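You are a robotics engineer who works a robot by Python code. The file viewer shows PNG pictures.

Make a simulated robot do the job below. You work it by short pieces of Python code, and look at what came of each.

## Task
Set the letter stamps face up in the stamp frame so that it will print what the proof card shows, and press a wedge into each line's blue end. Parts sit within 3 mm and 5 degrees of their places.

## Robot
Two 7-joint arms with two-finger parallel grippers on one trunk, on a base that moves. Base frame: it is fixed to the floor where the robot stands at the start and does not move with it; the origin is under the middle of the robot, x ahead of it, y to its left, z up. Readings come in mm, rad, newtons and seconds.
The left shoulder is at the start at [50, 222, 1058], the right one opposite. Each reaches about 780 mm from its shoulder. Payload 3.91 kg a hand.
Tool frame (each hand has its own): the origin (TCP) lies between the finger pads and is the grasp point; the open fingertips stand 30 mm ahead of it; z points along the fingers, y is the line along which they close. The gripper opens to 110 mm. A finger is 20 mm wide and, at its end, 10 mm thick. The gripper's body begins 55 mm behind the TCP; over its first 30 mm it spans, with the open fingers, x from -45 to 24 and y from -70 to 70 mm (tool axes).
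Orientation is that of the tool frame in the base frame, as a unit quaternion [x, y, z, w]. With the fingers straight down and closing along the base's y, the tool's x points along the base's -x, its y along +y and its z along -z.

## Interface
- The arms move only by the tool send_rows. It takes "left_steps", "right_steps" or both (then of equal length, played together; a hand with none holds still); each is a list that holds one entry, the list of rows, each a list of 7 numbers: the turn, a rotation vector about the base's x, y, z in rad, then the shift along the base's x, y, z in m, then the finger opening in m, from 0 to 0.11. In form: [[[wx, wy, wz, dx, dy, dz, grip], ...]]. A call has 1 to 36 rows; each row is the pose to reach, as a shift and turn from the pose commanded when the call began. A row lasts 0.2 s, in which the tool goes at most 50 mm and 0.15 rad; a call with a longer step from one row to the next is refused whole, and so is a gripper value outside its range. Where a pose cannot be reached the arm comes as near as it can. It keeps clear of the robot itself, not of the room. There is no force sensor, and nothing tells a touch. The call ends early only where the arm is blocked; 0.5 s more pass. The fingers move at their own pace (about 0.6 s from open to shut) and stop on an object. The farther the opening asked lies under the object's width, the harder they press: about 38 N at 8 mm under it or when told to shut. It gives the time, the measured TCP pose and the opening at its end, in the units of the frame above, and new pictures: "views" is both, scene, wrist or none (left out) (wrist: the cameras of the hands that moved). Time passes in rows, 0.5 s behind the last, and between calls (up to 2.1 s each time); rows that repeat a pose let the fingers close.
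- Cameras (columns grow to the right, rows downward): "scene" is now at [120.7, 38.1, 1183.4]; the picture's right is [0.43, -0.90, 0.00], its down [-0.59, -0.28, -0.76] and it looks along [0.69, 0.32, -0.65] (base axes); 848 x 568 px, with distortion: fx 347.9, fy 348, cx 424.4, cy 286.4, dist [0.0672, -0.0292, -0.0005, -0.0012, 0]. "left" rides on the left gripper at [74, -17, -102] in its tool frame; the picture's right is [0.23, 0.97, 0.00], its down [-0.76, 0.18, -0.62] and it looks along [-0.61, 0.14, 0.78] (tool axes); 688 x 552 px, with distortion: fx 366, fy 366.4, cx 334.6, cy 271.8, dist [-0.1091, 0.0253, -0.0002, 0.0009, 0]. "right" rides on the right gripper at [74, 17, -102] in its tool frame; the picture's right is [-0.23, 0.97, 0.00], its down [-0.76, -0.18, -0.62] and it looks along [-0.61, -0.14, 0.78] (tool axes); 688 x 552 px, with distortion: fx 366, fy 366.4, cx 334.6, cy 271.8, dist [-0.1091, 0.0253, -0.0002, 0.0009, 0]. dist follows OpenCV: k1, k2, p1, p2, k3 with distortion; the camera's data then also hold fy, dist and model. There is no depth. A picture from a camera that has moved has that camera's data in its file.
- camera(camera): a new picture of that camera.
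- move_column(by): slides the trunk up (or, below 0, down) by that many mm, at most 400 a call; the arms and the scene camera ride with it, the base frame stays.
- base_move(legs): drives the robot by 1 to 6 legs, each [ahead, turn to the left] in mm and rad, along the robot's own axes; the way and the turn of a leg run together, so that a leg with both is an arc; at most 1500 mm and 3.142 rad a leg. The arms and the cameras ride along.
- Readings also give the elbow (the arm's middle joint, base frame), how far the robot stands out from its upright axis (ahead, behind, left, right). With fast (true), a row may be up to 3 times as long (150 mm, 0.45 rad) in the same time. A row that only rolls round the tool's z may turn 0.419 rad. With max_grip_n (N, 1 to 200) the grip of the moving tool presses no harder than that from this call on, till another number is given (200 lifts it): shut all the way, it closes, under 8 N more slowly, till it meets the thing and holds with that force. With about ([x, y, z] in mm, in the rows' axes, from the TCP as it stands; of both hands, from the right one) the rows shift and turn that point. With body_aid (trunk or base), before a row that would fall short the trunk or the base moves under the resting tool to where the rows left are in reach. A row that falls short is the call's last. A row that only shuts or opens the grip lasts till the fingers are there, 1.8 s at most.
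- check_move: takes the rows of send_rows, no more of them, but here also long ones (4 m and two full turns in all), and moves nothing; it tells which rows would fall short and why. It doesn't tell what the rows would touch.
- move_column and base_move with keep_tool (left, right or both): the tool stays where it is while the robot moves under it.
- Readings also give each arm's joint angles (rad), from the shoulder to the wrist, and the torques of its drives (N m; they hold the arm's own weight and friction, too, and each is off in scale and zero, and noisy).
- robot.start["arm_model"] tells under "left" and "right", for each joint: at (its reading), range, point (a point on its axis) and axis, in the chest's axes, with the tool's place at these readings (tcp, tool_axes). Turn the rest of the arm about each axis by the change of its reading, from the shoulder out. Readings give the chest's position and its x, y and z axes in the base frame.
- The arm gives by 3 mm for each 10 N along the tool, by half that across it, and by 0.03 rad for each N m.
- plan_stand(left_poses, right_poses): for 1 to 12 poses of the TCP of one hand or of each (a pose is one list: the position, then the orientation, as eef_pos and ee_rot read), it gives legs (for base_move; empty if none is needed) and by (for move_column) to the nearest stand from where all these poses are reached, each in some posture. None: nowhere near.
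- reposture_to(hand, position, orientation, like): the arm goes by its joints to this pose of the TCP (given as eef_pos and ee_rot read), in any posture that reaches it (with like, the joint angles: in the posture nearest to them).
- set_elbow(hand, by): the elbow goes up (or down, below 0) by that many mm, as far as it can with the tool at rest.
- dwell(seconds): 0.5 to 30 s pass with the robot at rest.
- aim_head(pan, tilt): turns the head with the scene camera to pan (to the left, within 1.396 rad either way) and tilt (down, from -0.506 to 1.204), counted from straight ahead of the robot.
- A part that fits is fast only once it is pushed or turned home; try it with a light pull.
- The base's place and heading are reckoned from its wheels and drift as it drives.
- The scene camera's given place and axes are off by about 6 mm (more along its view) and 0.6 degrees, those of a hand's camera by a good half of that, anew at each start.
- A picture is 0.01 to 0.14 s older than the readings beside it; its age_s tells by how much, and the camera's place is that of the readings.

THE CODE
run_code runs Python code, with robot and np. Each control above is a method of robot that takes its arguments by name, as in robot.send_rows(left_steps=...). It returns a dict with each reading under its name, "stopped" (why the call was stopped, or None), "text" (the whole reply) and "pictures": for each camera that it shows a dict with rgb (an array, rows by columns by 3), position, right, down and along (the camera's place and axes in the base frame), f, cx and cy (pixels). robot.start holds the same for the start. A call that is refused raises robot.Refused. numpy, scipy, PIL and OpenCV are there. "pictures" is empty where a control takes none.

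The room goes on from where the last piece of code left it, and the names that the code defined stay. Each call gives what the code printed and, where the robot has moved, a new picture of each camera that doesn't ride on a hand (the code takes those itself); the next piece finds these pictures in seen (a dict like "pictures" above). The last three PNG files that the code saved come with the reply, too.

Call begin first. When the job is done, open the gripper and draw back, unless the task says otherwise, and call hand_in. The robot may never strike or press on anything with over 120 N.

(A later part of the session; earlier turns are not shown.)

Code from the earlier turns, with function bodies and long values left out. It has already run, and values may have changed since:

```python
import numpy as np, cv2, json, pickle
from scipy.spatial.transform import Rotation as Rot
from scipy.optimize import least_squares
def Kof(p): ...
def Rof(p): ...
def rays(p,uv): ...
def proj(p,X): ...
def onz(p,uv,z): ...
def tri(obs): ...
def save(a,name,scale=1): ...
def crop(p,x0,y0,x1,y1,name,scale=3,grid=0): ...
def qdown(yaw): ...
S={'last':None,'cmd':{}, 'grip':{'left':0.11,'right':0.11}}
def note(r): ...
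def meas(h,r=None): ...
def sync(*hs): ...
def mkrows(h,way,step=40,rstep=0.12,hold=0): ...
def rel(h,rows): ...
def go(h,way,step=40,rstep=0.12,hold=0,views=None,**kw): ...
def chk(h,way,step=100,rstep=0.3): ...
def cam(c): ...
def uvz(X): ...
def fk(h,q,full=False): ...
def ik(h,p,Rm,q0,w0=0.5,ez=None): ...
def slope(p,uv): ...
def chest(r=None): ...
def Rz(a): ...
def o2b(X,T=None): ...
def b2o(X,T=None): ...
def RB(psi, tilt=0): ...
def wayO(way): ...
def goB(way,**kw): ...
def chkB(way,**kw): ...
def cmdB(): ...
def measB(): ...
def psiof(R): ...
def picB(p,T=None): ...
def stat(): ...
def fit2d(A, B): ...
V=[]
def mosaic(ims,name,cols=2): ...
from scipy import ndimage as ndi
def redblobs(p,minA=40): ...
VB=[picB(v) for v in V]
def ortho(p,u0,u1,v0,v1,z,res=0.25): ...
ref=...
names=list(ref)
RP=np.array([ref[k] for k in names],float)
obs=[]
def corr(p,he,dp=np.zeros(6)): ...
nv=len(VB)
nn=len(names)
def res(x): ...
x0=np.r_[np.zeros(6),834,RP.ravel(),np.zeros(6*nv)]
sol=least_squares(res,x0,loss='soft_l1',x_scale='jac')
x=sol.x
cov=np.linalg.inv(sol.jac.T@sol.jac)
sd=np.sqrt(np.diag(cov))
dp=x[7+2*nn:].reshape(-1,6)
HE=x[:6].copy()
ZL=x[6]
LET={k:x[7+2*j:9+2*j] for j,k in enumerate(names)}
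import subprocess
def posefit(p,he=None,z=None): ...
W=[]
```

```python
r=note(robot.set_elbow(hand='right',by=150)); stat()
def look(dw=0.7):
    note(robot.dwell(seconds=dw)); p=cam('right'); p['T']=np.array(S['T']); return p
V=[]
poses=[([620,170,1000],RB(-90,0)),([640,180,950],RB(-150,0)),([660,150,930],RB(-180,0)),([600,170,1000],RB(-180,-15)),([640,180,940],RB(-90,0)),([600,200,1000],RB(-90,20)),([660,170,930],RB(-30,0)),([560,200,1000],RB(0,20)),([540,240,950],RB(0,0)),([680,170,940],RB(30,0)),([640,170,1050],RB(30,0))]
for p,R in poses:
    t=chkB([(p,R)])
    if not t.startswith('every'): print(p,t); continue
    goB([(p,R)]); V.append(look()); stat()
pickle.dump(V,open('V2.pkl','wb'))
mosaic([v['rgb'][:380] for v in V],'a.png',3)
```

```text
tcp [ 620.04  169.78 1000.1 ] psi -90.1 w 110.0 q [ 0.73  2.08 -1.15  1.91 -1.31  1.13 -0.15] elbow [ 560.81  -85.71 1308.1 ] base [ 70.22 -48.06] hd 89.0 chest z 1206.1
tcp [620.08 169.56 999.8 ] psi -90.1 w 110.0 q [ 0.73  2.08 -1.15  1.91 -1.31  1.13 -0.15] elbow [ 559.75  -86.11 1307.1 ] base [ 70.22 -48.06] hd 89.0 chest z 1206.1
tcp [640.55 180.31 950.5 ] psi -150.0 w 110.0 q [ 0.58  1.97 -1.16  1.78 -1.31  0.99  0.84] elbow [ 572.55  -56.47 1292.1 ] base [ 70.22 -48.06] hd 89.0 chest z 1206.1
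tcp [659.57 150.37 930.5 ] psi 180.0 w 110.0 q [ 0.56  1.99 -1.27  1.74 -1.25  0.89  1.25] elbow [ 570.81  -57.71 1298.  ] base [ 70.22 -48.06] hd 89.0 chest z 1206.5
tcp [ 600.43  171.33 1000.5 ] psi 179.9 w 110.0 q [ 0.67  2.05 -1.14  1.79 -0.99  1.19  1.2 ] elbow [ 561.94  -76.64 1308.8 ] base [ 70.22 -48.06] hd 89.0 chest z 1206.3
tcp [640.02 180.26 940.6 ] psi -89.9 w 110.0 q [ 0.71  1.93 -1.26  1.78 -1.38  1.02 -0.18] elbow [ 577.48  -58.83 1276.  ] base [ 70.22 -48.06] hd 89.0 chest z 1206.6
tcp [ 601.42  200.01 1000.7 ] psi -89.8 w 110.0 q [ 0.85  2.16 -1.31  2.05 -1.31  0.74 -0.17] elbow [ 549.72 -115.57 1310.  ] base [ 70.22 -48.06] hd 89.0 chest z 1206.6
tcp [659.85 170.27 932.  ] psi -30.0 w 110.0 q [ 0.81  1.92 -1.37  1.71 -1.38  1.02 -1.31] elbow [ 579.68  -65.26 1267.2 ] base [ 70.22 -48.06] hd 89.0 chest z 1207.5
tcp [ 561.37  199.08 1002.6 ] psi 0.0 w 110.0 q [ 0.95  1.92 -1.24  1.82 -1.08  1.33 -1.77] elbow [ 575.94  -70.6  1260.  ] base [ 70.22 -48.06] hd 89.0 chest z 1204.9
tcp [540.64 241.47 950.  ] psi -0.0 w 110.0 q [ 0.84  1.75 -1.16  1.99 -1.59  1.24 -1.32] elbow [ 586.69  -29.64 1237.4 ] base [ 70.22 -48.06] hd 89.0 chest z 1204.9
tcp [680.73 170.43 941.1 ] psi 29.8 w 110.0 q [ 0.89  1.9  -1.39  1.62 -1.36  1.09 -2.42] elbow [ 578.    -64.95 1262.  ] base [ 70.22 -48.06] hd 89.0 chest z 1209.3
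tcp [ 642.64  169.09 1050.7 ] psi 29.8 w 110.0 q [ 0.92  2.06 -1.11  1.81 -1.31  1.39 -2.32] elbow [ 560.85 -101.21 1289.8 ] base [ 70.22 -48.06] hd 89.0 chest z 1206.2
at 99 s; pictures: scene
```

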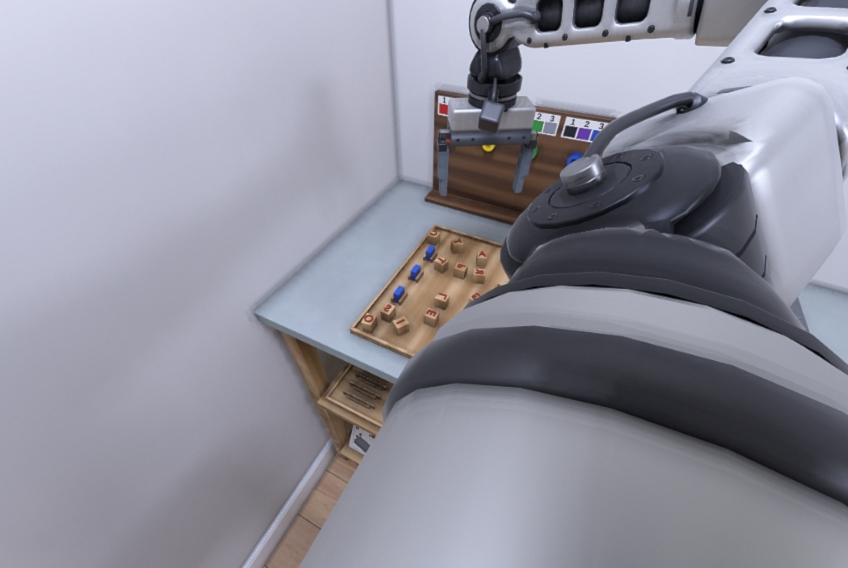

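```python
dpos=np.array([v['meas'][0]-v['cmd'][0] for v in V]); drot=np.array([(v['cmd'][1].inv()*v['meas'][1]).as_rotvec() for v in V])
print(dpos.mean(0),dpos.std(0),np.degrees(drot.mean(0)),np.degrees(drot.std(0)))
mp=np.array([v['meas'][1].inv().apply(v['position']-v['meas'][0]) for v in V]).mean(0)
mR=Rot.concatenate([v['meas'][1].inv()*Rot.from_matrix(Rof(v)) for v in V]).mean()
print(mp,mR.as_matrix().T)
DP=dpos.mean(0); DR=Rot.from_rotvec(drot.mean(0))
def mkcam(p,tp,tR,mount):
    q=dict(p); q['position']=tp+tR.apply(mount[0]); q['right'],q['down'],q['along']=(tR*mount[1]).as_matrix().T; q['tp']=tp;q['tR']=tR; return q
tool=[(o2b(v['cmd'][0]+DP),Rz(-S['T'][0])*v['cmd'][1]*DR) for v in V]
RP=np.array([LET[k] for k in names])
obs=[]
for i,v in enumerate(V):
    q=corr(mkcam(v,*tool[i],(mp,mR)),HE)
    for b in redblobs(q,60):
        X=onz(q,b,830); c=X.mean(0); j=np.argmin(np.linalg.norm(RP-c[:2],axis=1))
        if np.linalg.norm(RP[j]-c[:2])<4: obs.append((i,j,proj(q,c)[0]))
nv=len(V); oi=np.array([o[0] for o in obs]); oj=np.array([o[1] for o in obs]); ouv=np.array([o[2] for o in obs])
def res(x):
    mount=(mp+x[:3],mR*Rot.from_rotvec(x[3:6])); z=x[6]; XY=x[7:7+2*nn].reshape(-1,2); dp=x[7+2*nn:].reshape(-1,6); e=np.zeros((len(obs),2))
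    for i in range(nv):
        c=mkcam(V[i],tool[i][0]+dp[i,:3],Rot.from_rotvec(dp[i,3:])*tool[i][1],mount); m=oi==i
        e[m]=proj(c,np.c_[XY[oj[m]],np.full(m.sum(),z)])-ouv[m]
    return np.concatenate([e.ravel()/0.5,x[:3]/3,x[3:6]/0.006,(dp[:,:3]/0.3).ravel(),(dp[:,3:]/0.001).ravel(),(XY-RP).ravel()/100])
x0=np.r_[np.zeros(6),830,RP.ravel(),np.zeros(6*nv)]
sol=least_squares(res,x0,loss='soft_l1',x_scale='jac'); x=sol.x
sd=np.sqrt(np.diag(np.linalg.inv(sol.jac.T@sol.jac)))
print('he',x[:3],np.degrees(x[3:6]),'z',x[6],'sd',sd[:3],np.degrees(sd[3:6]),sd[6])
print(len(obs),'rms px',np.sqrt(np.mean(sol.fun[:2*len(obs)]**2))*0.5)
dp=x[7+2*nn:].reshape(-1,6); print(np.c_[dp[:,:3],np.degrees(dp[:,3:])])
MOUNT=(mp+x[:3],mR*Rot.from_rotvec(x[3:6])); ZL=x[6]; LET={k:x[7+2*j:9+2*j] for j,k in enumerate(names)}
VC=[mkcam(V[i],tool[i][0]+dp[i,:3],Rot.from_rotvec(dp[i,3:])*tool[i][1],MOUNT) for i in range(nv)]
mosaic([v['rgb'][:380] for v in V[:6]],'a.png',2); mosaic([v['rgb'][:380] for v in V[6:]],'b.png',2)
```

```text
[0.58 0.38 0.82] [0.92 0.62 0.78] [-0.09  0.05  0.02] [0.12 0.15 0.14]
[  74.07   17.76 -101.51] [[-0.23  0.97  0.  ]
 [-0.76 -0.18 -0.62]
 [-0.61 -0.14  0.78]]
he [-1.3   2.25 -2.2 ] [ 0.32  0.03 -0.09] z 832.5230954675654 sd [0.45 0.43 0.92] [0.08 0.1  0.1 ] 1.084385812991749
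125 rms px 0.3125471508625132
[[-0.06 -0.13 -0.12 -0.01 -0.01 -0.08]
 [-0.41 -0.02 -0.09  0.01  0.03  0.02]
 [ 0.11 -0.12 -0.45 -0.02 -0.    0.01]
 [-0.12 -0.02  0.16 -0.    0.02 -0.  ]
 [-0.33  0.54 -0.35  0.06  0.    0.12]
 [ 0.63  0.02  0.09  0.01 -0.04  0.06]
 [ 0.07  0.29  0.43  0.03 -0.02 -0.05]
 [ 0.36 -0.07  0.36 -0.01 -0.03 -0.02]
 [-0.07  0.03 -0.26  0.01  0.02 -0.  ]
 [-0.42  0.11  0.27 -0.01  0.02  0.  ]
 [ 0.64 -1.22 -0.03 -0.07 -0.04 -0.03]]
at 99 s; pictures: a.png, b.png
```

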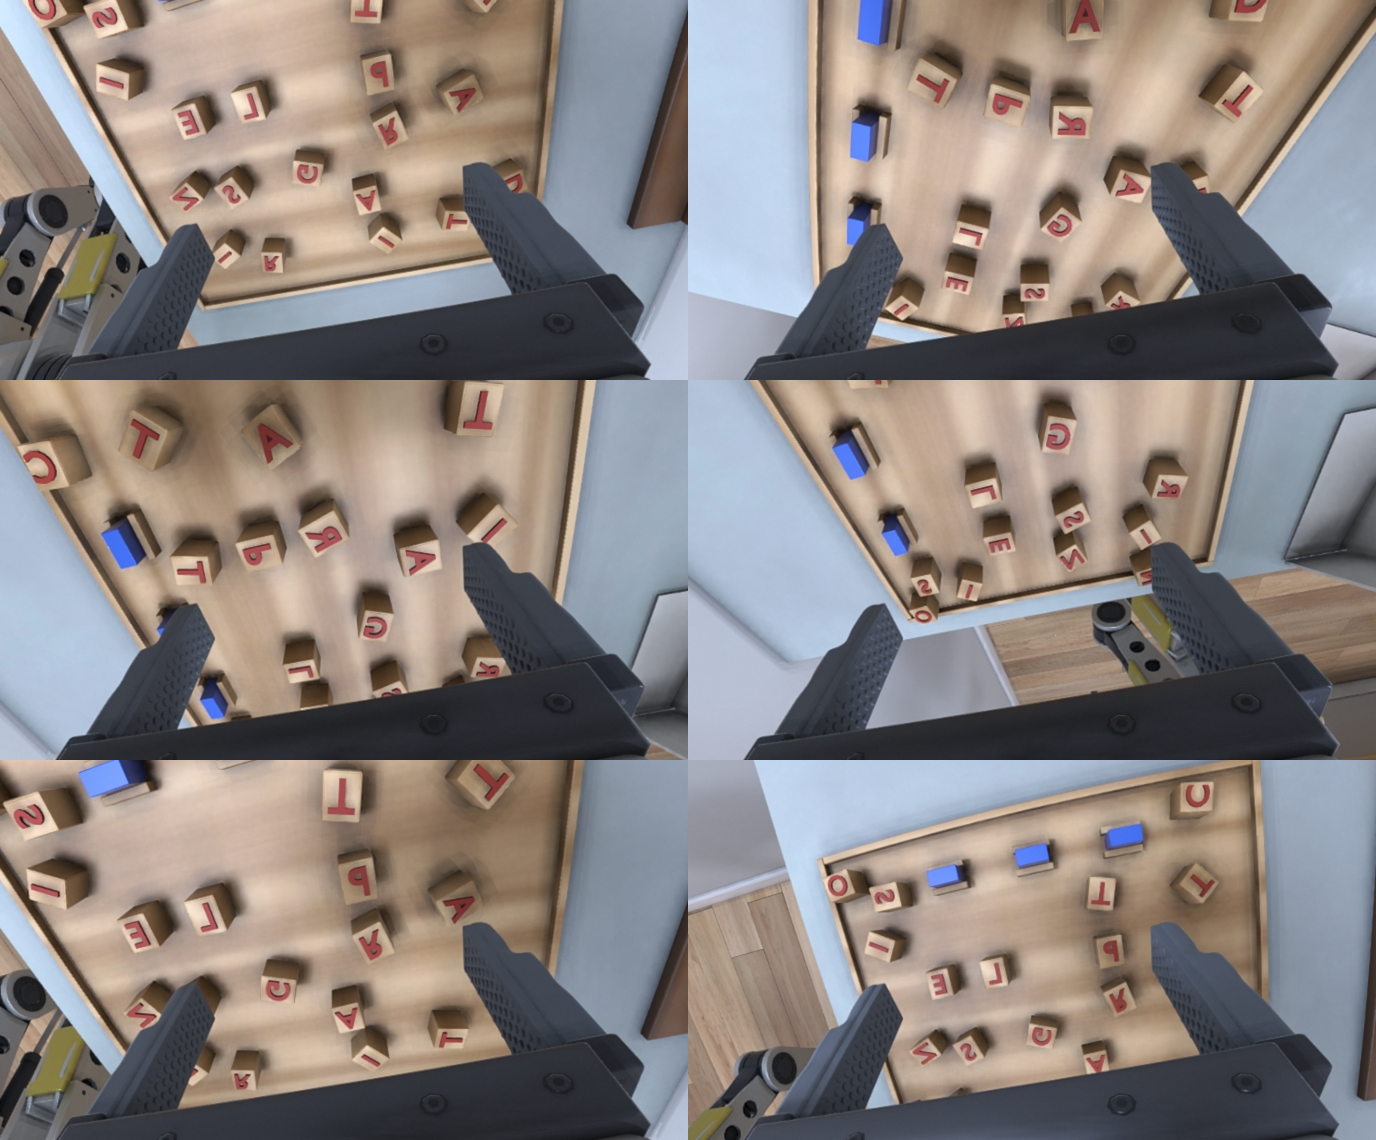

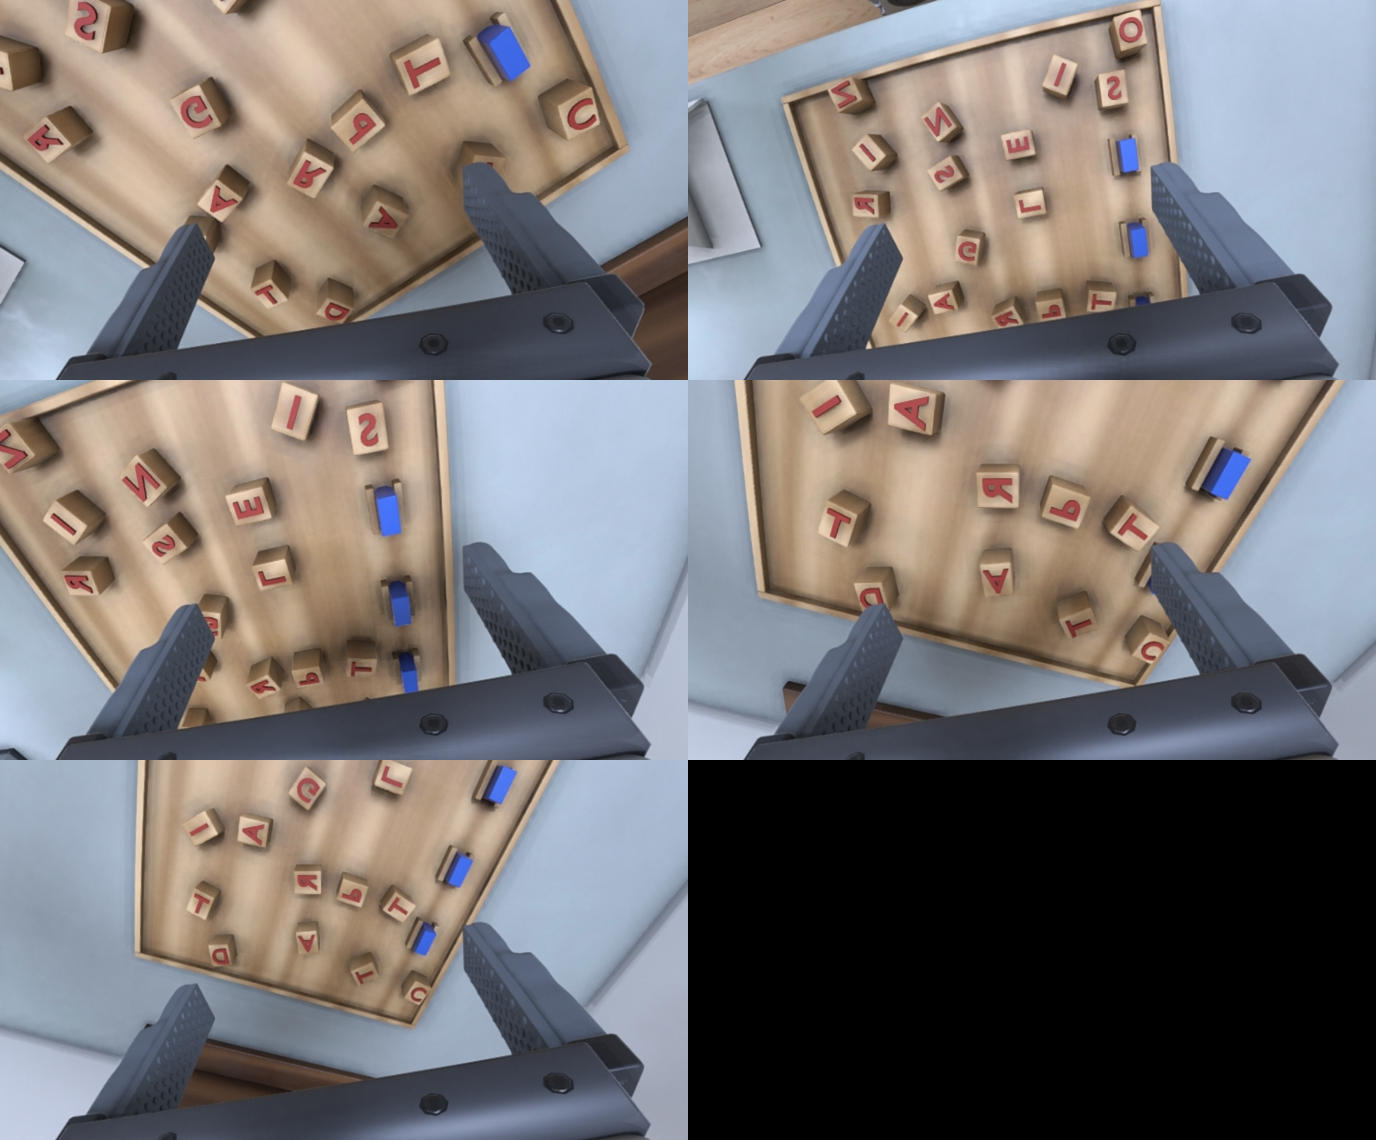

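```python
def drawlines(p,segs,x0,y0,x1,y1,sc=4,col=(0,255,0)):
    a=cv2.resize(p['rgb'][y0:y1,x0:x1],None,fx=sc,fy=sc,interpolation=cv2.INTER_CUBIC).copy()
    for A,B in segs:
        uv=proj(p,np.linspace(A,B,8)); q=((uv-[x0,y0]+.5)*sc-.5)
        cv2.polylines(a,[(q*16).astype(np.int32)],False,col,1,cv2.LINE_AA,4)
    return a
def boxsegs(c,R,sx,sy,z0,z1):
    P=lambda i,j,z: np.array(c)+R.apply([i*sx/2,j*sy/2,z]); cs=[(1,1),(1,-1),(-1,-1),(-1,1)]; out=[]
    for k in range(4):
        a,b=cs[k],cs[(k+1)%4]; out+=[(P(*a,z0),P(*b,z0)),(P(*a,z1),P(*b,z1)),(P(*a,z0),P(*a,z1))]
    return out
ct=mkcam(V[3],np.zeros(3),Rot.identity(),MOUNT)
segs=boxsegs([0,60,0],Rot.identity(),20,10,0,30)+boxsegs([0,-60,0],Rot.identity(),20,10,0,30)
save(np.hstack([drawlines(ct,segs,110,200,240,340,5),drawlines(ct,segs,440,140,570,280,5)]),'a.png')
FM=np.zeros((552,688),np.uint8)
cv2.fillPoly(FM,[np.array([(70,358),(135,270),(178,222),(198,220),(219,258),(183,346),(510,290),(459,208),(459,162),(490,158),(515,188),(535,190),(600,272),(688,290),(688,552),(0,552),(0,400)])],1)
def merged(k,z,half=22,res=0.2):
    c=LET[k]; ims=[];ws=[]
    for v in VC:
        uv=proj(v,[[c[0]+a,c[1]+b,z] for a in(-15,15) for b in (-15,15)])
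        if uv[:,0].min()<0 or uv[:,0].max()>687 or uv[:,1].min()<0 or uv[:,1].max()>551: continue
        if FM[uv[:,1].astype(int),uv[:,0].astype(int)].any(): continue
        ims.append(ortho(v,c[0]-half,c[0]+half-1e-6,c[1]-half,c[1]+half-1e-6,z,res).astype(float)); ws.append(1/np.linalg.norm(v['position']-np.r_[c,z])**4)
    a=np.average(ims,0,ws).astype(np.uint8); cv2.putText(a,f'{k} {len(ims)}',(3,14),0,0.5,(0,0,255),1); return a
mosaic([merged(k,831.5) for k in names],'b.png',6)
```

```text
at 99 s; pictures: a.png, b.png
```

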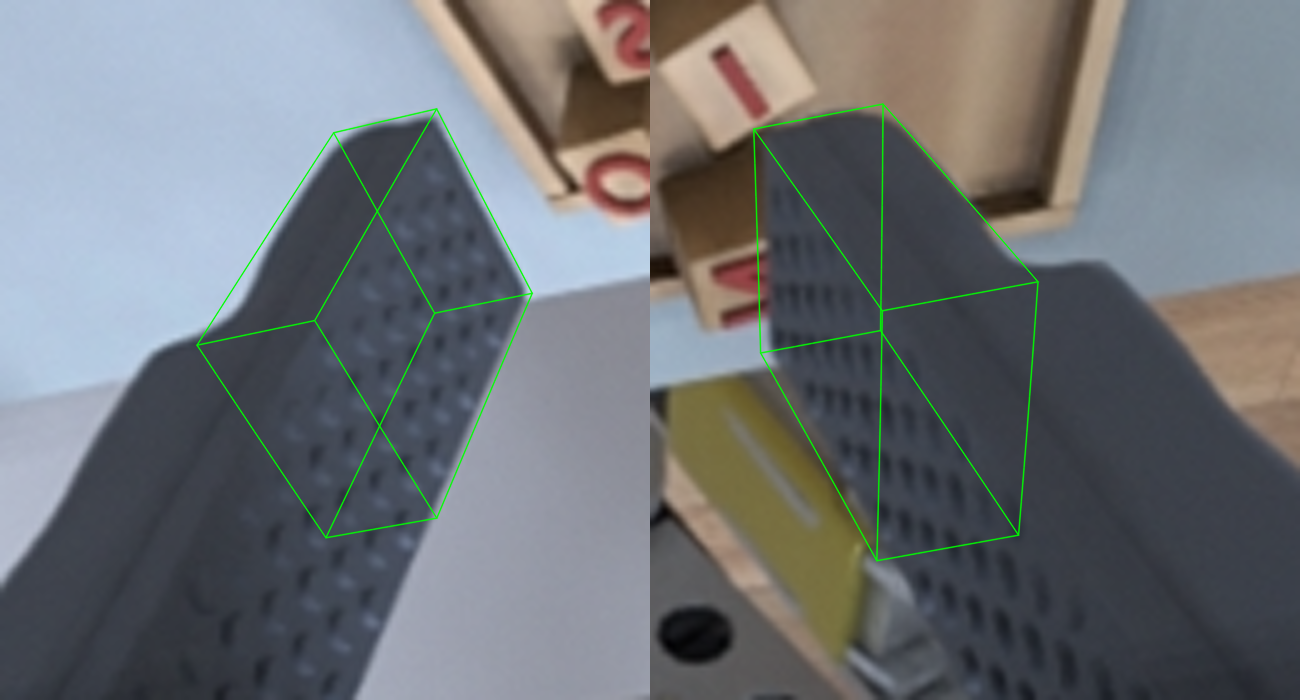

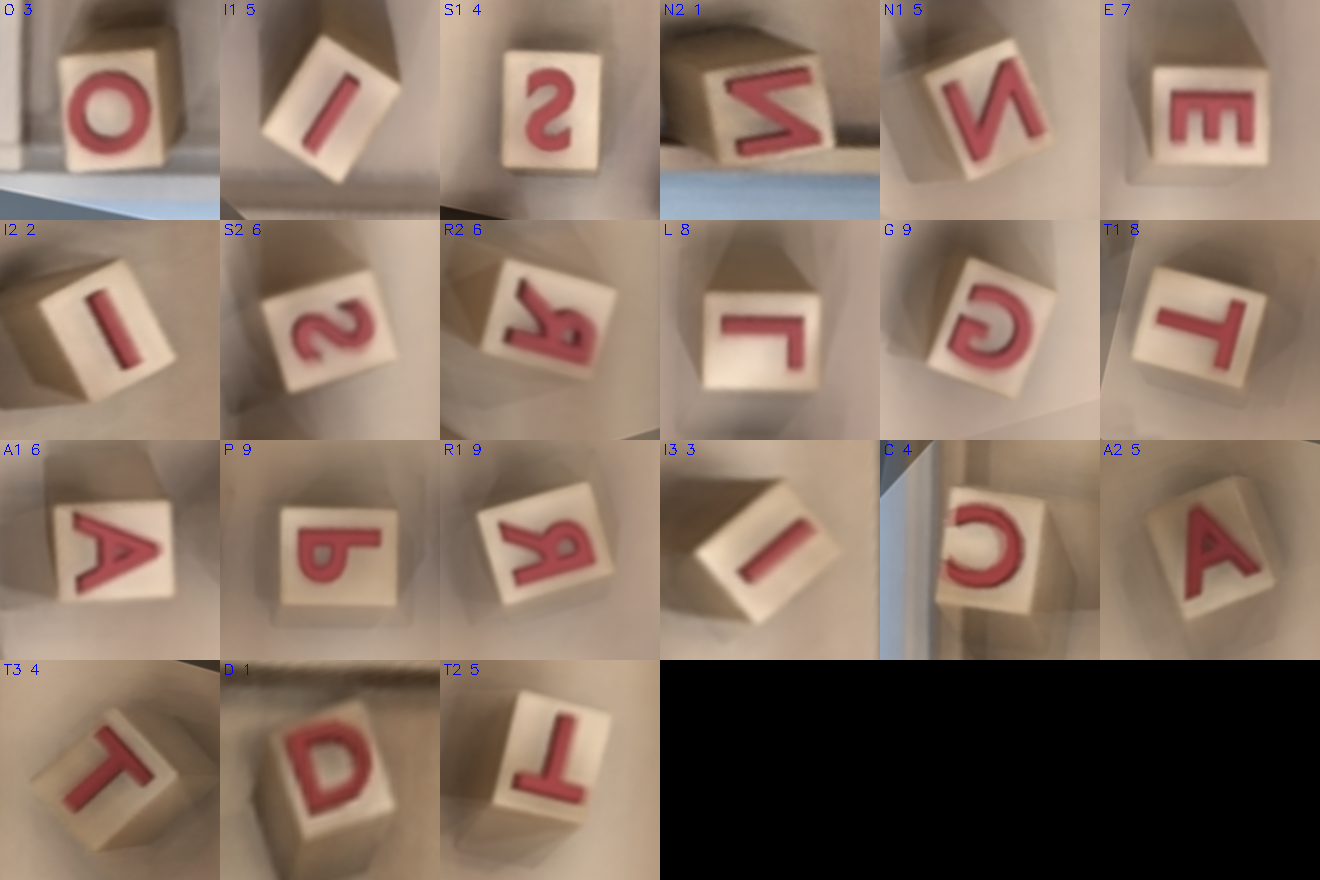

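```python
lib5=r'''
from scipy import ndimage as ndi
def fproj(p,X):
    Xc=(np.asarray(X,float)-p['position'])@np.array([p['right'],p['down'],p['along']]).T
    x=Xc[...,0]/Xc[...,2]; y=Xc[...,1]/Xc[...,2]; k1,k2,p1,p2,_=p['dist']; r2=x*x+y*y
    f=1+k1*r2+k2*r2*r2
    return np.stack([(x*f+2*p1*x*y+p2*(r2+2*x*x))*p['f']+p['cx'],(y*f+p1*(r2+2*y*y)+2*p2*x*y)*p['fy']+p['cy']],-1)
def sample(p,uv):
    if 'fl' not in p: p['fl']=cv2.GaussianBlur(p['rgb'].astype(np.float32),(0,0),0.5)
    return np.stack([ndi.map_coordinates(p['fl'][...,k],[uv[...,1],uv[...,0]],order=1,mode='nearest') for k in range(3)],-1)
def segpts(segs,n):
    t=np.linspace(0.12,0.88,n)[None,:,None]; s=np.asarray(segs,float)
    return s[:,None,0]*(1-t)+s[:,None,1]*t, s[:,1]-s[:,0]
def findedges(p,segs,n,rad,mask=None,minmag=4):
    X,d=segpts(segs,n); uv=fproj(p,X); dd=d/np.linalg.norm(d,axis=1)[:,None]
    tg=fproj(p,X+dd[:,None]*0.5)-uv; tg/=np.linalg.norm(tg,axis=-1)[...,None]; nr=np.stack([-tg[...,1],tg[...,0]],-1)
    o=np.arange(-rad-0.75,rad+0.76,0.25)
    prof=sum(sample(p,uv[:,:,None]+nr[:,:,None]*o[:,None]+tg[:,:,None]*k) for k in(-1,0,1))/3
    g=np.linalg.norm(prof[:,:,4:]-prof[:,:,:-4],axis=-1); oo=o[2:-2]
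    g=ndi.gaussian_filter1d(g,1.0,axis=-1)
    k=np.argmax(g*np.exp(-0.5*(oo/(1.5*rad))**2),-1); ok=(k>0)&(k<len(oo)-1); k=np.clip(k,1,len(oo)-2)
    T=lambda j: np.take_along_axis(g,(k+j)[...,None],-1)[...,0]
    a,b,c=T(-1),T(0),T(1); den=a-2*b+c; off=oo[k]+0.25*np.clip(0.5*(a-c)/np.where(den<-1e-6,den,-1e9),-2,2)
    ok&=(b>minmag)&(uv[...,0]>3)&(uv[...,0]<684)&(uv[...,1]>3)&(uv[...,1]<548)
    if mask is not None: ok&=mask[np.clip(uv[...,1],0,551).astype(int),np.clip(uv[...,0],0,687).astype(int)]==0
    return uv+nr*off[...,None],nr,ok*np.minimum(1,b/15)
def edgefit(cams,model,x0,sig,rads=(4,2.5,1.5),n=8,masks=None,fs=0.5):
    # model(x,i) -> segments for camera i
    x0=np.array(x0,float); x=x0.copy(); sig=np.array(sig,float)
    for rad in rads:
        E=[findedges(p,model(x,i),n,rad,None if masks is None else masks[i]) for i,p in enumerate(cams)]
        def f(y):
            return np.concatenate([(((fproj(p,segpts(model(y,i),n)[0])-E[i][0])*E[i][1]).sum(-1)*E[i][2]).ravel() for i,p in enumerate(cams)]+[(y-x0)/sig*0.3])
        s=least_squares(f,x,loss='cauchy',f_scale=max(fs,rad/4),x_scale=sig); x=s.x
    w=np.concatenate([e[2].ravel() for e in E]); r=s.fun[:len(w)][w>0.3]
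    return x,{'n':len(r),'of':len(w),'med':float(np.median(np.abs(r))) if len(r) else 9,'inl':float(np.mean(np.abs(r)<0.7)) if len(r) else 0}
CS=np.array([(1,1),(1,-1),(-1,-1),(-1,1)],float)
def boxedges(c,yaw,sx,sy,z0,z1):
    cs_,sn=np.cos(np.radians(yaw)),np.sin(np.radians(yaw)); M=np.array([[cs_,-sn],[sn,cs_]])
    q=CS*[sx/2,sy/2]@M.T+np.array(c[:2]); t=np.c_[q,[z1]*4]; b=np.c_[q,[z0]*4]; nx=[1,2,3,0]
    return np.concatenate([np.stack([t,t[nx]],1),np.stack([t,b],1),np.stack([b,b[nx]],1)])
def boxvis(E,eye,bottom=True):
    c=E[:4,0].mean(0); mid=E[:4].mean(1); f=((mid-c)[:,:2]*(eye-mid)[:,:2]).sum(1)/np.linalg.norm((mid-c)[:,:2],axis=1)/np.linalg.norm(eye-mid,axis=1)>0.15
    return np.r_[[True]*4,f|np.roll(f,1),f&bottom]
'''
open('lib5.py','w').write(lib5); exec(lib5)
yaw0={'O':4,'I1':-32,'S1':-1,'N2':-80,'N1':24,'E':90,'I2':27,'S2':-73,'R2':-105,'L':90,'G':-22,'T1':-104,'A1':-88,'P':90,'R1':-74,'I3':-49,'C':-8,'A2':21,'T3':-48,'D':-160,'T2':165}
cpx={'O':(110,110),'I1':(331,108),'S1':(552,110),'N2':(770,108),'N1':(989,109),'E':(1211,115),'I2':(108,330),'S2':(331,331),'R2':(549,319),'L':(762,341),'G':(992,327),'T1':(1200,328),'A1':(114,550),'P':(339,557),'R1':(546,543),'I3':(769,552),'C':(992,550),'A2':(1211,548),'T3':(105,779),'D':(332,770),'T2':(553,755)}
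ST={}
for k in names:
    c=LET[k]+[-(cpx[k][1]%220-110)*0.2,-(cpx[k][0]%220-110)*0.2]
    cams=[v for v in VC if np.all(np.abs(proj(v,[np.r_[c,830]])[0]-[344,200])<[330,190]) and not FM[tuple(proj(v,[np.r_[c,830]])[0][::-1].astype(int))]]
    vis=[boxvis(boxedges(c,yaw0[k],24,20,803,831),v['position']) for v in cams]
    x,info=edgefit(cams,lambda x,i:boxedges(x[:2],x[2],x[3],x[4],x[5],x[6])[vis[i]],[c[0],c[1],yaw0[k],23.7,19.7,803,831],[2,2,5,1,1,3,2],rads=(2.5,2,1.5),masks=[FM]*len(cams))
    ST[k]=x[:3]; print(k,len(cams),x,info)
```

```text
O 3 [457.98 290.36   4.55  23.14  19.26 804.57 830.86] {'n': 209, 'of': 216, 'med': 0.18407942557983223, 'inl': 0.84688995215311}
I1 7 [477.13 235.78 -32.74  23.26  19.   799.37 831.16] {'n': 389, 'of': 408, 'med': 0.21537689503679122, 'inl': 0.8611825192802056}
S1 6 [494.3  272.2   -2.42  23.2   19.25 799.93 830.85] {'n': 280, 'of': 304, 'med': 0.2524821684000066, 'inl': 0.8928571428571429}
N2 1 [449.87  69.33 -79.96  23.6   18.28 805.33 830.04] {'n': 68, 'of': 72, 'med': 0.15648333645770687, 'inl': 0.9117647058823529}
N1 7 [488.65 138.16  23.77  22.6   19.04 797.79 830.55] {'n': 344, 'of': 424, 'med': 0.33397243667873, 'inl': 0.7180232558139535}
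E 7 [518.97 194.99  89.27  23.09  19.06 800.   830.97] {'n': 379, 'of': 400, 'med': 0.20312330102665385, 'inl': 0.8126649076517151}
I2 4 [497.11  75.06  27.63  23.14  19.11 805.88 831.24] {'n': 248, 'of': 272, 'med': 0.1797770636741921, 'inl': 0.9395161290322581}
S2 7 [527.79 132.78 -72.79  23.04  19.13 805.43 831.02] {'n': 392, 'of': 440, 'med': 0.20643226650015556, 'inl': 0.8954081632653061}
R2 8 [ 537.39   57.99 -105.59   22.96   19.11  806.16  830.99] {'n': 428, 'of': 528, 'med': 0.17195031146238082, 'inl': 0.9322429906542056}
L 9 [565.82 194.36  89.23  22.96  19.16 800.17 831.02] {'n': 479, 'of': 504, 'med': 0.2513549610017583, 'inl': 0.7870563674321504}
G 9 [592.94 134.53 -21.25  23.04  19.12 796.13 831.14] {'n': 498, 'of': 528, 'med': 0.26445366817916066, 'inl': 0.7630522088353414}
T1 9 [ 659.5   237.26 -105.14   23.11   19.2   805.94  831.11] {'n': 450, 'of': 488, 'med': 0.2699766943679681, 'inl': 0.8888888888888888}
A1 9 [634.97 100.45 -87.43  23.17  19.24 806.26 831.25] {'n': 480, 'of': 536, 'med': 0.192305531220677, 'inl': 0.9229166666666667}
P 10 [659.61 193.05  89.35  23.22  19.24 805.6  831.13] {'n': 502, 'of': 544, 'med': 0.232436635186476, 'inl': 0.898406374501992}
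R1 10 [661.94 153.21 -73.95  23.15  19.26 805.69 830.95] {'n': 557, 'of': 592, 'med': 0.20616590182190425, 'inl': 0.9425493716337523}
I3 6 [644.03  58.13 -49.76  22.87  19.15 805.84 831.35] {'n': 331, 'of': 368, 'med': 0.21020247158235733, 'inl': 0.8942598187311178}
C 5 [736.9  289.84  -7.79  23.31  19.13 806.88 831.65] {'n': 322, 'of': 344, 'med': 0.30549447909055893, 'inl': 0.8385093167701864}
A2 7 [716.56 167.19  20.88  23.61  19.44 805.95 831.02] {'n': 325, 'of': 360, 'med': 0.2767008723847943, 'inl': 0.8707692307692307}
T3 5 [732.53 230.95 -47.69  23.34  19.26 806.21 831.3 ] {'n': 276, 'of': 312, 'med': 0.21099131486236217, 'inl': 0.9311594202898551}
D 3 [ 752.46   89.15 -161.93   23.06   18.93  807.67  832.46] {'n': 182, 'of': 216, 'med': 0.2100317751365824, 'inl': 0.8571428571428571}
T2 7 [707.09  64.44 165.27  23.13  18.98 806.12 831.15] {'n': 413, 'of': 456, 'med': 0.2184920879993298, 'inl': 0.937046004842615}
at 99 s; pictures: none, as the robot has not moved
```

```python
def toolB():
    p,R=S['cmd']['right']; return o2b(p+S.get('DP',0)),Rz(-S['T'][0])*R*S.get('DR',Rot.identity())
S['DP']=DP; S['DR']=DR
def lookB(dw=0.7):
    if dw: note(robot.dwell(seconds=dw))
    return mkcam(cam('right'),*toolB(),MOUNT)
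WV=[]
for way in [[([620,260,960],RB(0,0)),([640,265,905],RB(0,-15))],[([620,260,920],RB(-90,0)),([615,240,905],RB(-90,-15))],[([600,260,920],RB(-135,0)),([620,265,905],RB(-180,-15))]]:
    t=chkB(way)
    if not t.startswith('every'): print(t); continue
    goB(way); WV.append(lookB()); stat()
for i,w in enumerate(WV): crop(w,150,0,520,330,'abc'[i]+'.png',3,20)
```

```text
tcp [639.66 267.33 906.9 ] psi -0.1 w 110.0 q [ 0.7   1.61 -1.12  1.69 -1.87  1.19 -1.39] elbow [ 590.52    3.81 1203.4 ] base [ 70.22 -48.06] hd 89.0 chest z 1206.2
tcp [616.66 240.94 906.  ] psi -90.3 w 110.0 q [ 0.69  1.52 -1.04  1.53 -1.6   1.48 -0.02] elbow [ 587.29   16.42 1186.3 ] base [ 70.22 -48.06] hd 89.0 chest z 1206.2
tcp [621.12 264.89 906.6 ] psi -179.7 w 110.0 q [ 0.63  1.57 -1.04  1.38 -1.22  1.25  1.24] elbow [ 590.57   12.48 1197.6 ] base [ 70.22 -48.06] hd 89.0 chest z 1206.2
at 110 s; pictures: scene, a.png, b.png, c.png
```

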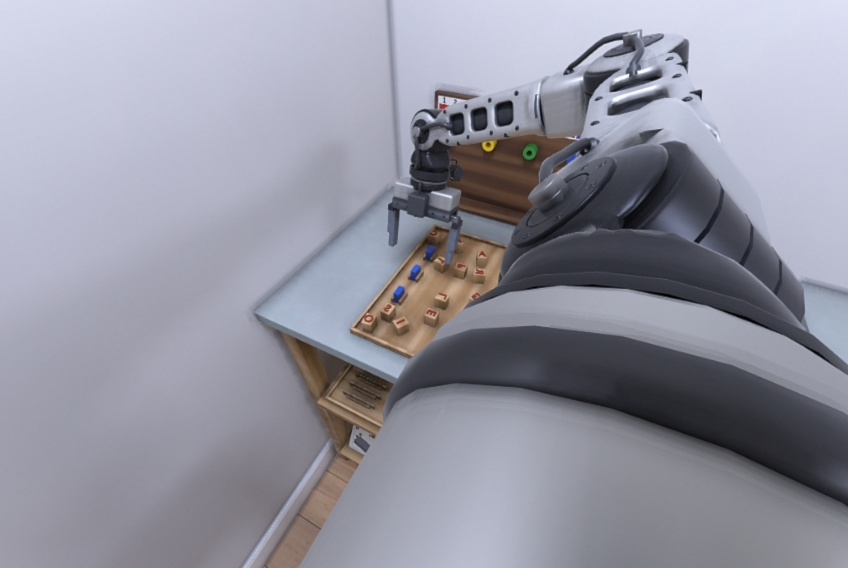

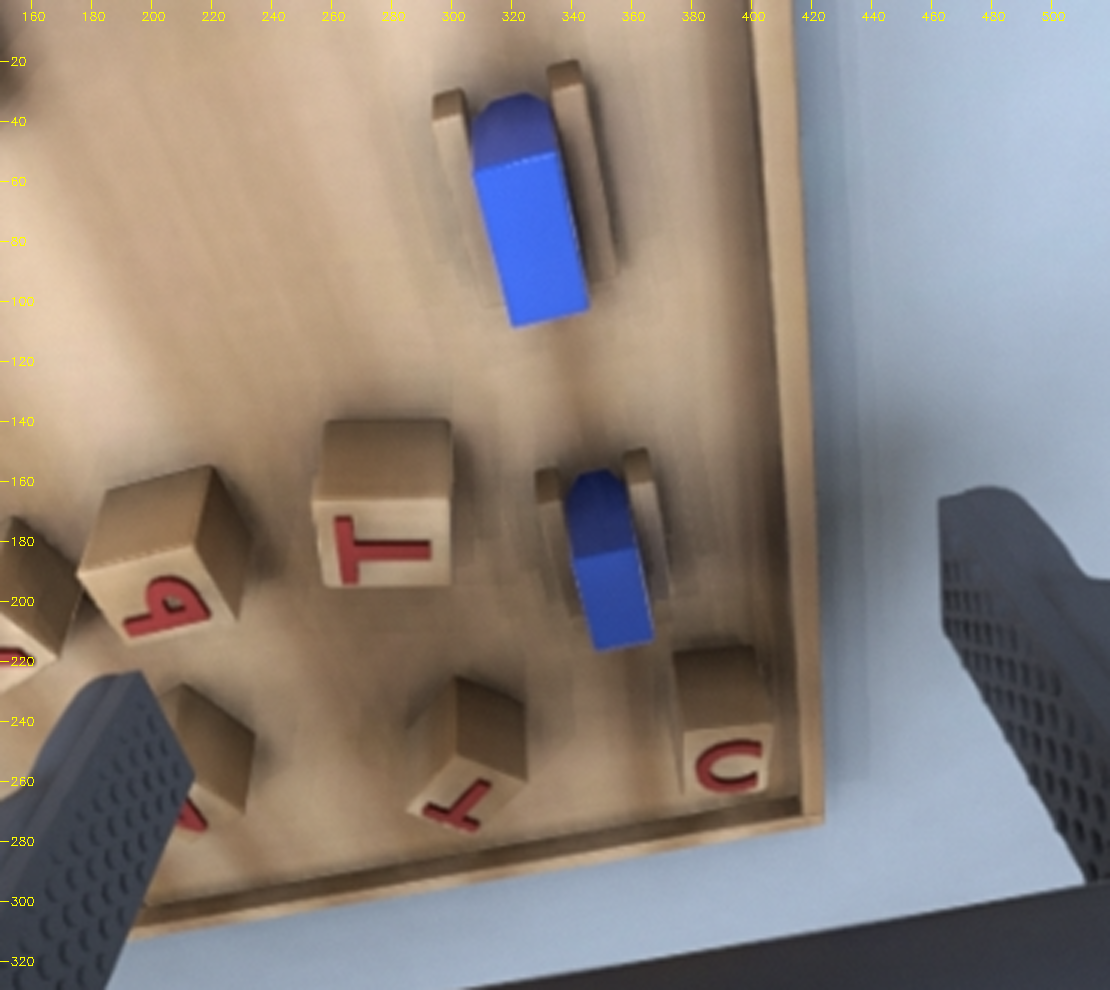

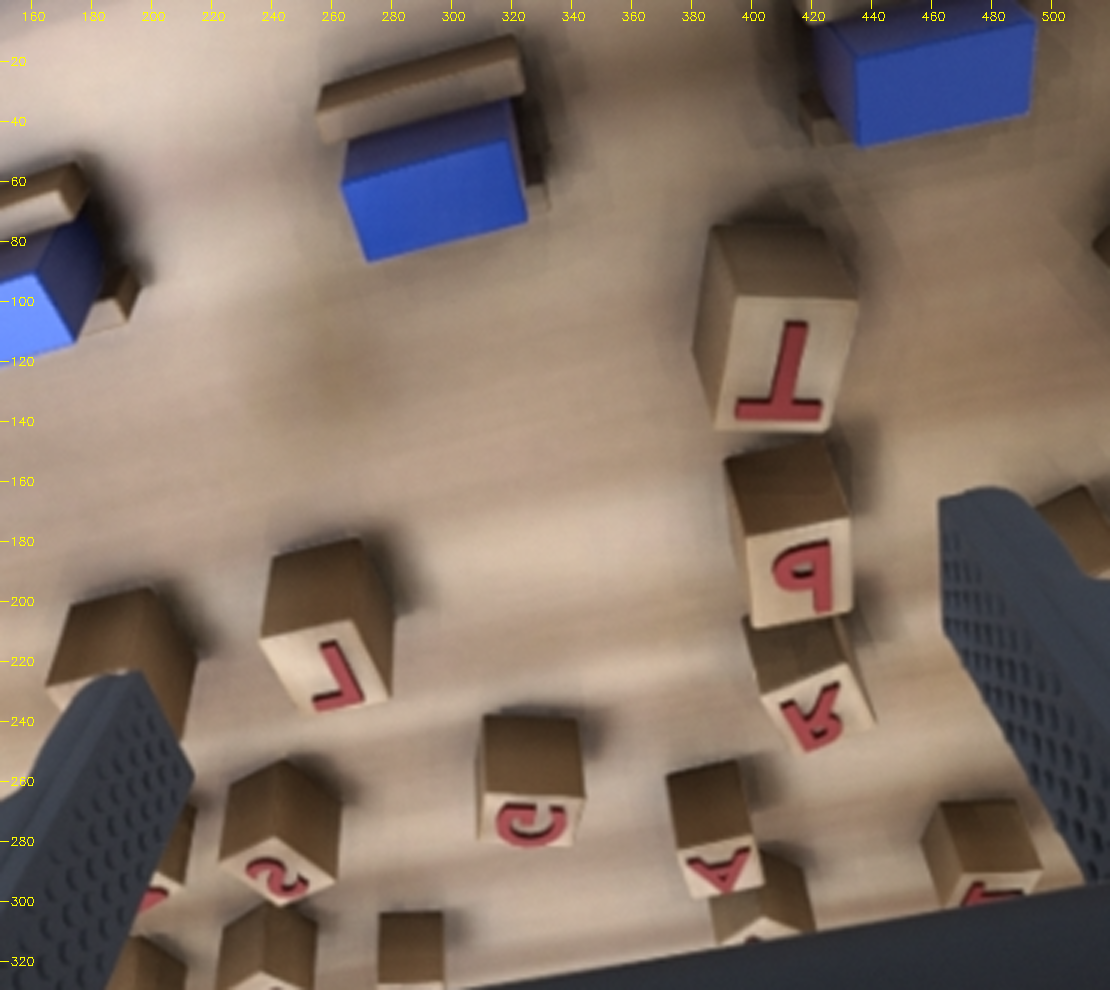

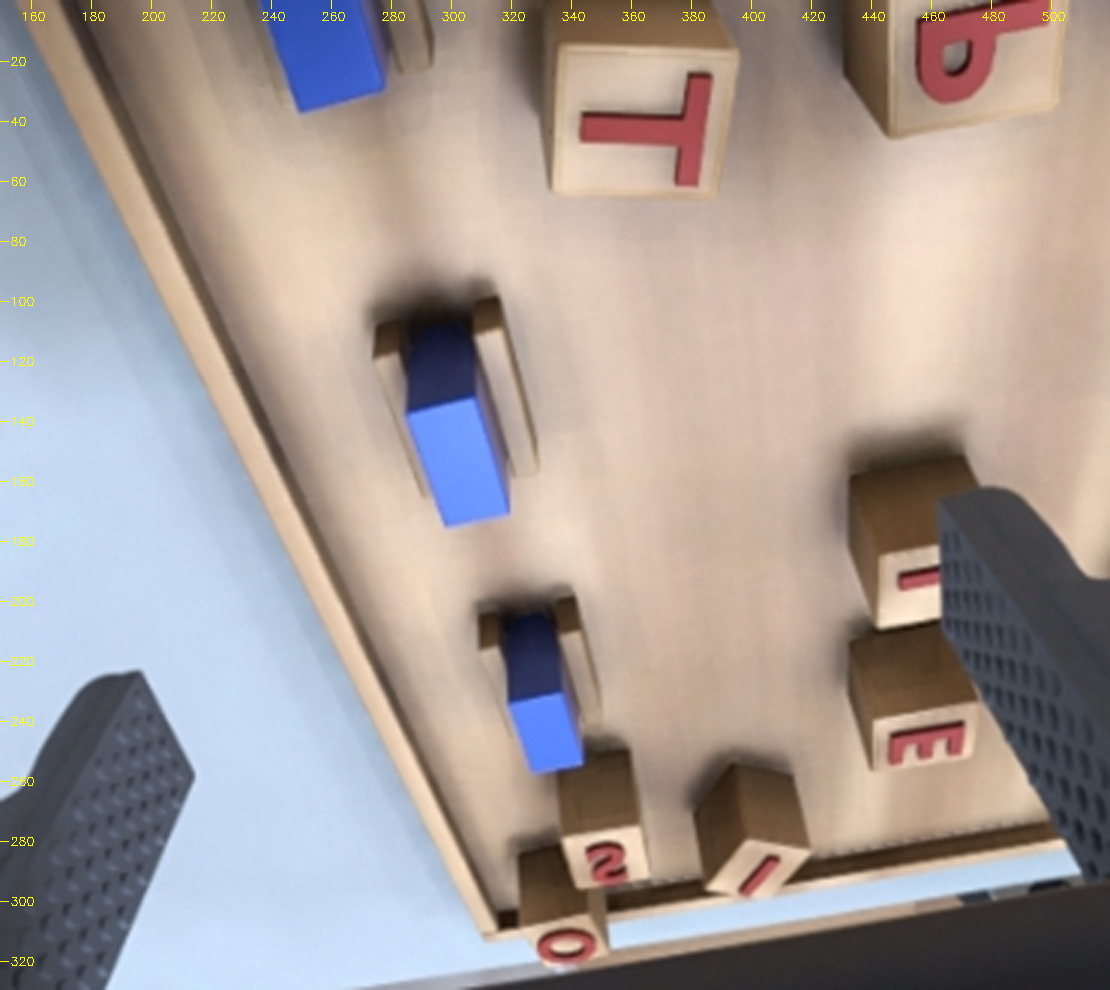

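```python
WG={}
allc=VC+WV
def seecams(c,cams): return [v for v in cams if np.all(np.abs(proj(v,[c])[0]-[344,200])<[320,180]) and not FM[tuple(proj(v,[c])[0][::-1].astype(int))]]
cc=onz(WV[0],[(308,57),(335,51),(346,103),(320,108)],831); print(cc)
for k,a,b in [('a',(308,57),(319,171)),('b',(335,51),(298,175)),('c',(346,103),(286,137)),('d',(320,108),(308,132))]: print(tri([(WV[0],a),(WV[2],b)]))
for k,c in [('W1',(542,275)),('W2',(611,275)),('W3',(680,274))]:
    cams=seecams(np.r_[c,830],allc)
    x,info=edgefit(cams,lambda x,i:boxedges(x[:2],x[2],x[3],x[4],806,x[5])[:4],[c[0],c[1],-1,23.5,11.5,830],[3,3,5,2,2,4],rads=(6,4,2.5,1.5),masks=[FM]*len(cams))
    WG[k]=x; print(k,len(cams),x,info)
x=WG['W2']
def onplane(p,uv,ax,val):
    d=rays(p,uv); t=(val-p['position'][ax])/d[:,ax]; return p['position']+d*t[:,None]
print(onplane(WV[0],[(306.5,41),(311,34),(317,31.5),(325,30.5),(331,33),(333,37)],0,x[0]-x[3]/2))
print('rim',tri([(WV[0],(424,274)),(VC[9],(1146-688,687-380))]), tri([(WV[2],(311,312)),(VC[7],(1160-688,3))]),tri([(VC[5],(819-688,860-760)),(VC[7],(1160-688,3))]))
crop(WV[0],280,10,370,120,'a.png',9,10)
```

```text
[[603.12 270.06 831.  ]
 [603.5  281.23 831.  ]
 [626.68 281.13 831.  ]
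 [626.1  269.28 831.  ]]
(array([602.53, 270.11, 832.49]), array([0.09, 0.09]))
(array([602.93, 281.23, 832.45]), array([0.04, 0.04]))
(array([625.87, 280.69, 832.28]), array([0.49, 0.49]))
(array([625.52, 269.42, 832.12]), array([0.03, 0.03]))
W1 9 [544.   276.42  -0.34  23.69  11.84 831.75] {'n': 284, 'of': 288, 'med': 0.220571526632657, 'inl': 0.8767605633802817}
W2 10 [613.83 275.42  -0.66  23.79  11.83 831.5 ] {'n': 319, 'of': 320, 'med': 0.2827273867503589, 'inl': 0.8181818181818182}
W3 8 [683.57 274.43  -0.2   23.56  11.82 831.51] {'n': 234, 'of': 256, 'med': 0.2245540576123099, 'inl': 0.8034188034188035}
[[601.94 269.85 816.45]
 [601.94 271.96 809.48]
 [601.94 274.73 808.37]
 [601.94 278.33 809.76]
 [601.94 280.79 814.66]
 [601.94 281.38 819.86]]
rim (array([779.77, 312.8 , 823.45]), array([0.1, 0.1])) (array([440.09, 318.99, 814.48]), array([0.06, 0.06])) (array([441.94, 316.51, 820.57]), array([0.45, 0.45]))
at 110 s; pictures: a.png
```

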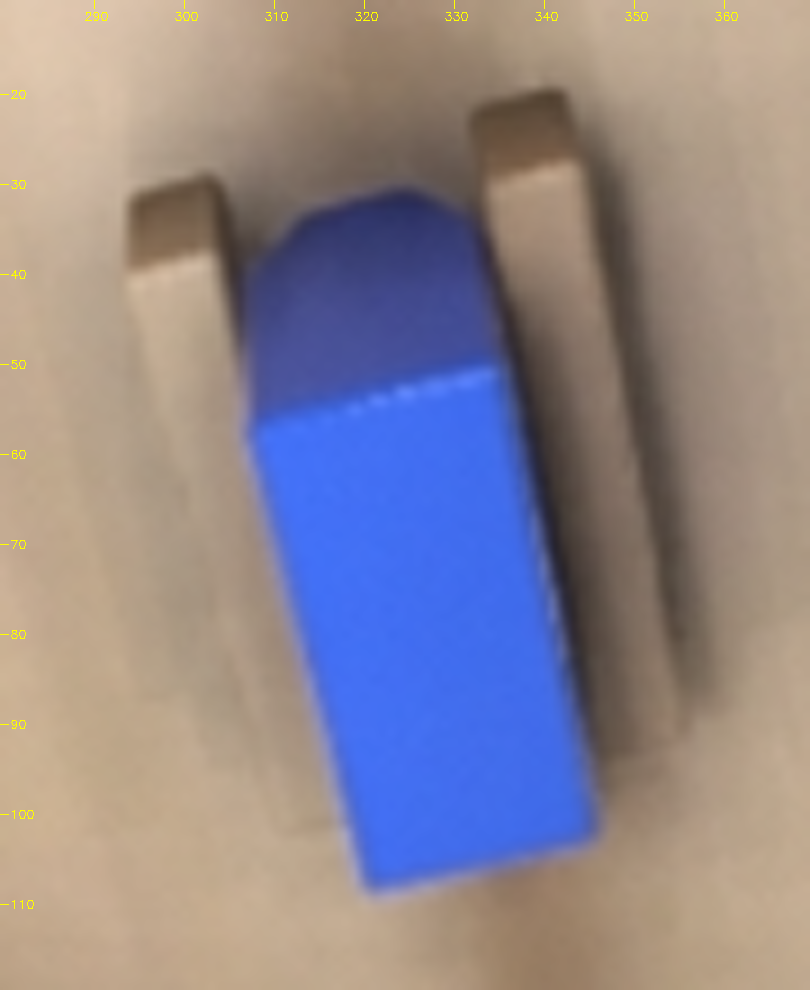

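```python
lib6=r'''
def baseB():
    b=S['last']['robot x, y, heading']; p=o2b([b[0],b[1],0]); return np.array([p[0],p[1],b[2]-S['T'][0]])
def drive(legs):
    b0=np.array(S['last']['robot x, y, heading'])
    r=note(robot.base_move(legs=[[float(a),float(b)] for a,b in legs])); b1=np.array(r['robot x, y, heading'])
    for h in ('left','right'):
        p,R=S['cmd'][h]; D=Rz(b1[2]-b0[2]); S['cmd'][h]=(D.apply(p-[b0[0],b0[1],0])+[b1[0],b1[1],0],D*R)
    S['DP']=Rz(b1[2]-b0[2]).apply(S['DP'])
    if r.get('stopped'): print(r['text']); raise RuntimeError('base stopped')
    return r
U0=70
def driveto(v):
    b=baseB(); d=v-b[1]
    if abs(d)<15: return
    want=np.pi/2-np.clip((U0-b[0])/d,-0.035,0.035)
    legs=[]
    if abs(want-b[2])>0.012: legs.append([0,want-b[2]])
    legs.append([d,0])
    return drive(legs)
def elbowup(zmin=1250):
    z=S['last']['right_elbow'][2]
    if z<zmin: note(robot.set_elbow(hand='right',by=float(zmin+30-z)))
'''
open('lib6.py','w').write(lib6); exec(lib6)
way=[([640,240,980],RB(-135)),([740,100,980],RB(-90))]
print(chkB(way)); goB(way); stat()
elbowup(1280); stat()
```

```text
every row is in reach
tcp [740.05  99.81 980.7 ] psi -90.1 w 110.0 q [ 0.92  2.05 -1.45  1.47 -1.21  1.15 -0.65] elbow [ 566.3  -101.84 1279.5 ] base [ 70.22 -48.06] hd 89.0 chest z 1208.9
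tcp [739.89  99.96 980.8 ] psi -90.1 w 110.0 q [ 0.67  2.07 -1.36  1.47 -1.06  1.04 -0.7 ] elbow [ 563.52  -81.   1307.4 ] base [ 70.22 -48.06] hd 89.0 chest z 1205.8
at 115 s; pictures: scene
```

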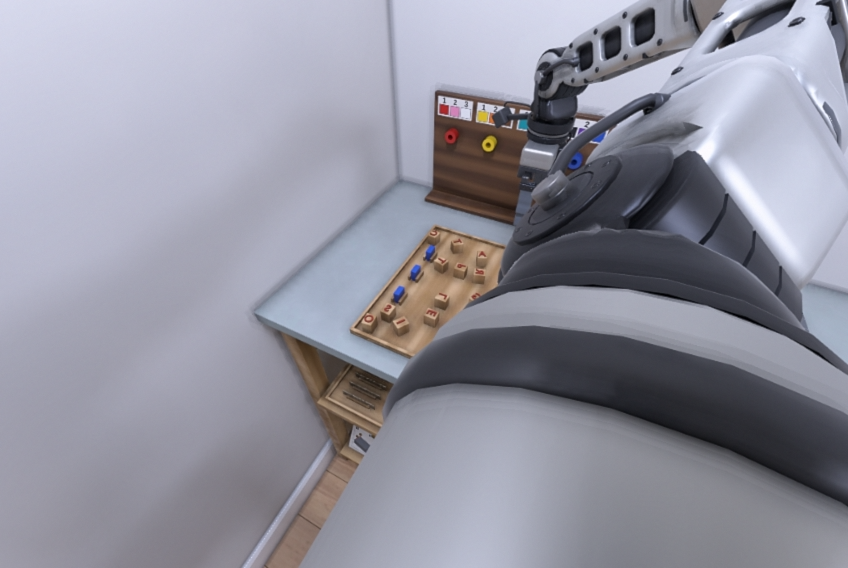

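```python
a=np.radians(0.85); RA=Rz(a)
def rotcam(p):
    q=dict(p)
    for k in ('position','right','down','along'): q[k]=RA.apply(p[k])
    return q
S['T']=np.r_[S['T'][0]-a,RA.apply([S['T'][1],S['T'][2],0])[:2]]
ST={k:np.r_[RA.apply([v[0],v[1],0])[:2],v[2]+0.85] for k,v in ST.items()}
for k,v in WG.items(): ST[k]=np.r_[RA.apply([v[0],v[1],0])[:2],v[2]+0.85]
LET={k:RA.apply([v[0],v[1],0])[:2] for k,v in LET.items()}
VC=[rotcam(v) for v in VC]; WV=[rotcam(v) for v in WV]
print('edge',onz(VC[7],[(0,67),(200,3)],799),onz(VC[0],[(2,90),(190,310)],799), 'base',baseB())
print('card rear foot',onz(VC[7],[(762-688,247),(688-688,262),(705-688,100)],799))
U0=baseB()[0]
driveto(-390); stat()
FV=[lookB()]; save(FV[0]['rgb'],'a.png',1.5); print(measB()[0]-toolB()[0])
```

```text
edge [[376.69 -86.92 799.  ]
 [381.61 118.52 799.  ]] [[358.31 261.69 799.  ]
 [406.86  -2.4  799.  ]] base [ 70.93 -47.01   1.57]
card rear foot [[ 554.68  -79.33  799.  ]
 [ 552.4  -182.44  799.  ]
 [ 407.7   -81.82  799.  ]]
tcp [ 733.08 -226.45  980.9 ] psi -89.2 w 110.0 q [ 0.67  2.07 -1.36  1.47 -1.06  1.04 -0.7 ] elbow [ 557.96 -408.95 1307.6 ] base [  66.1  -385.44] hd 90.0 chest z 1207.1
[-0.99 -0.69  0.38]
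at 118 s; pictures: scene, a.png
```

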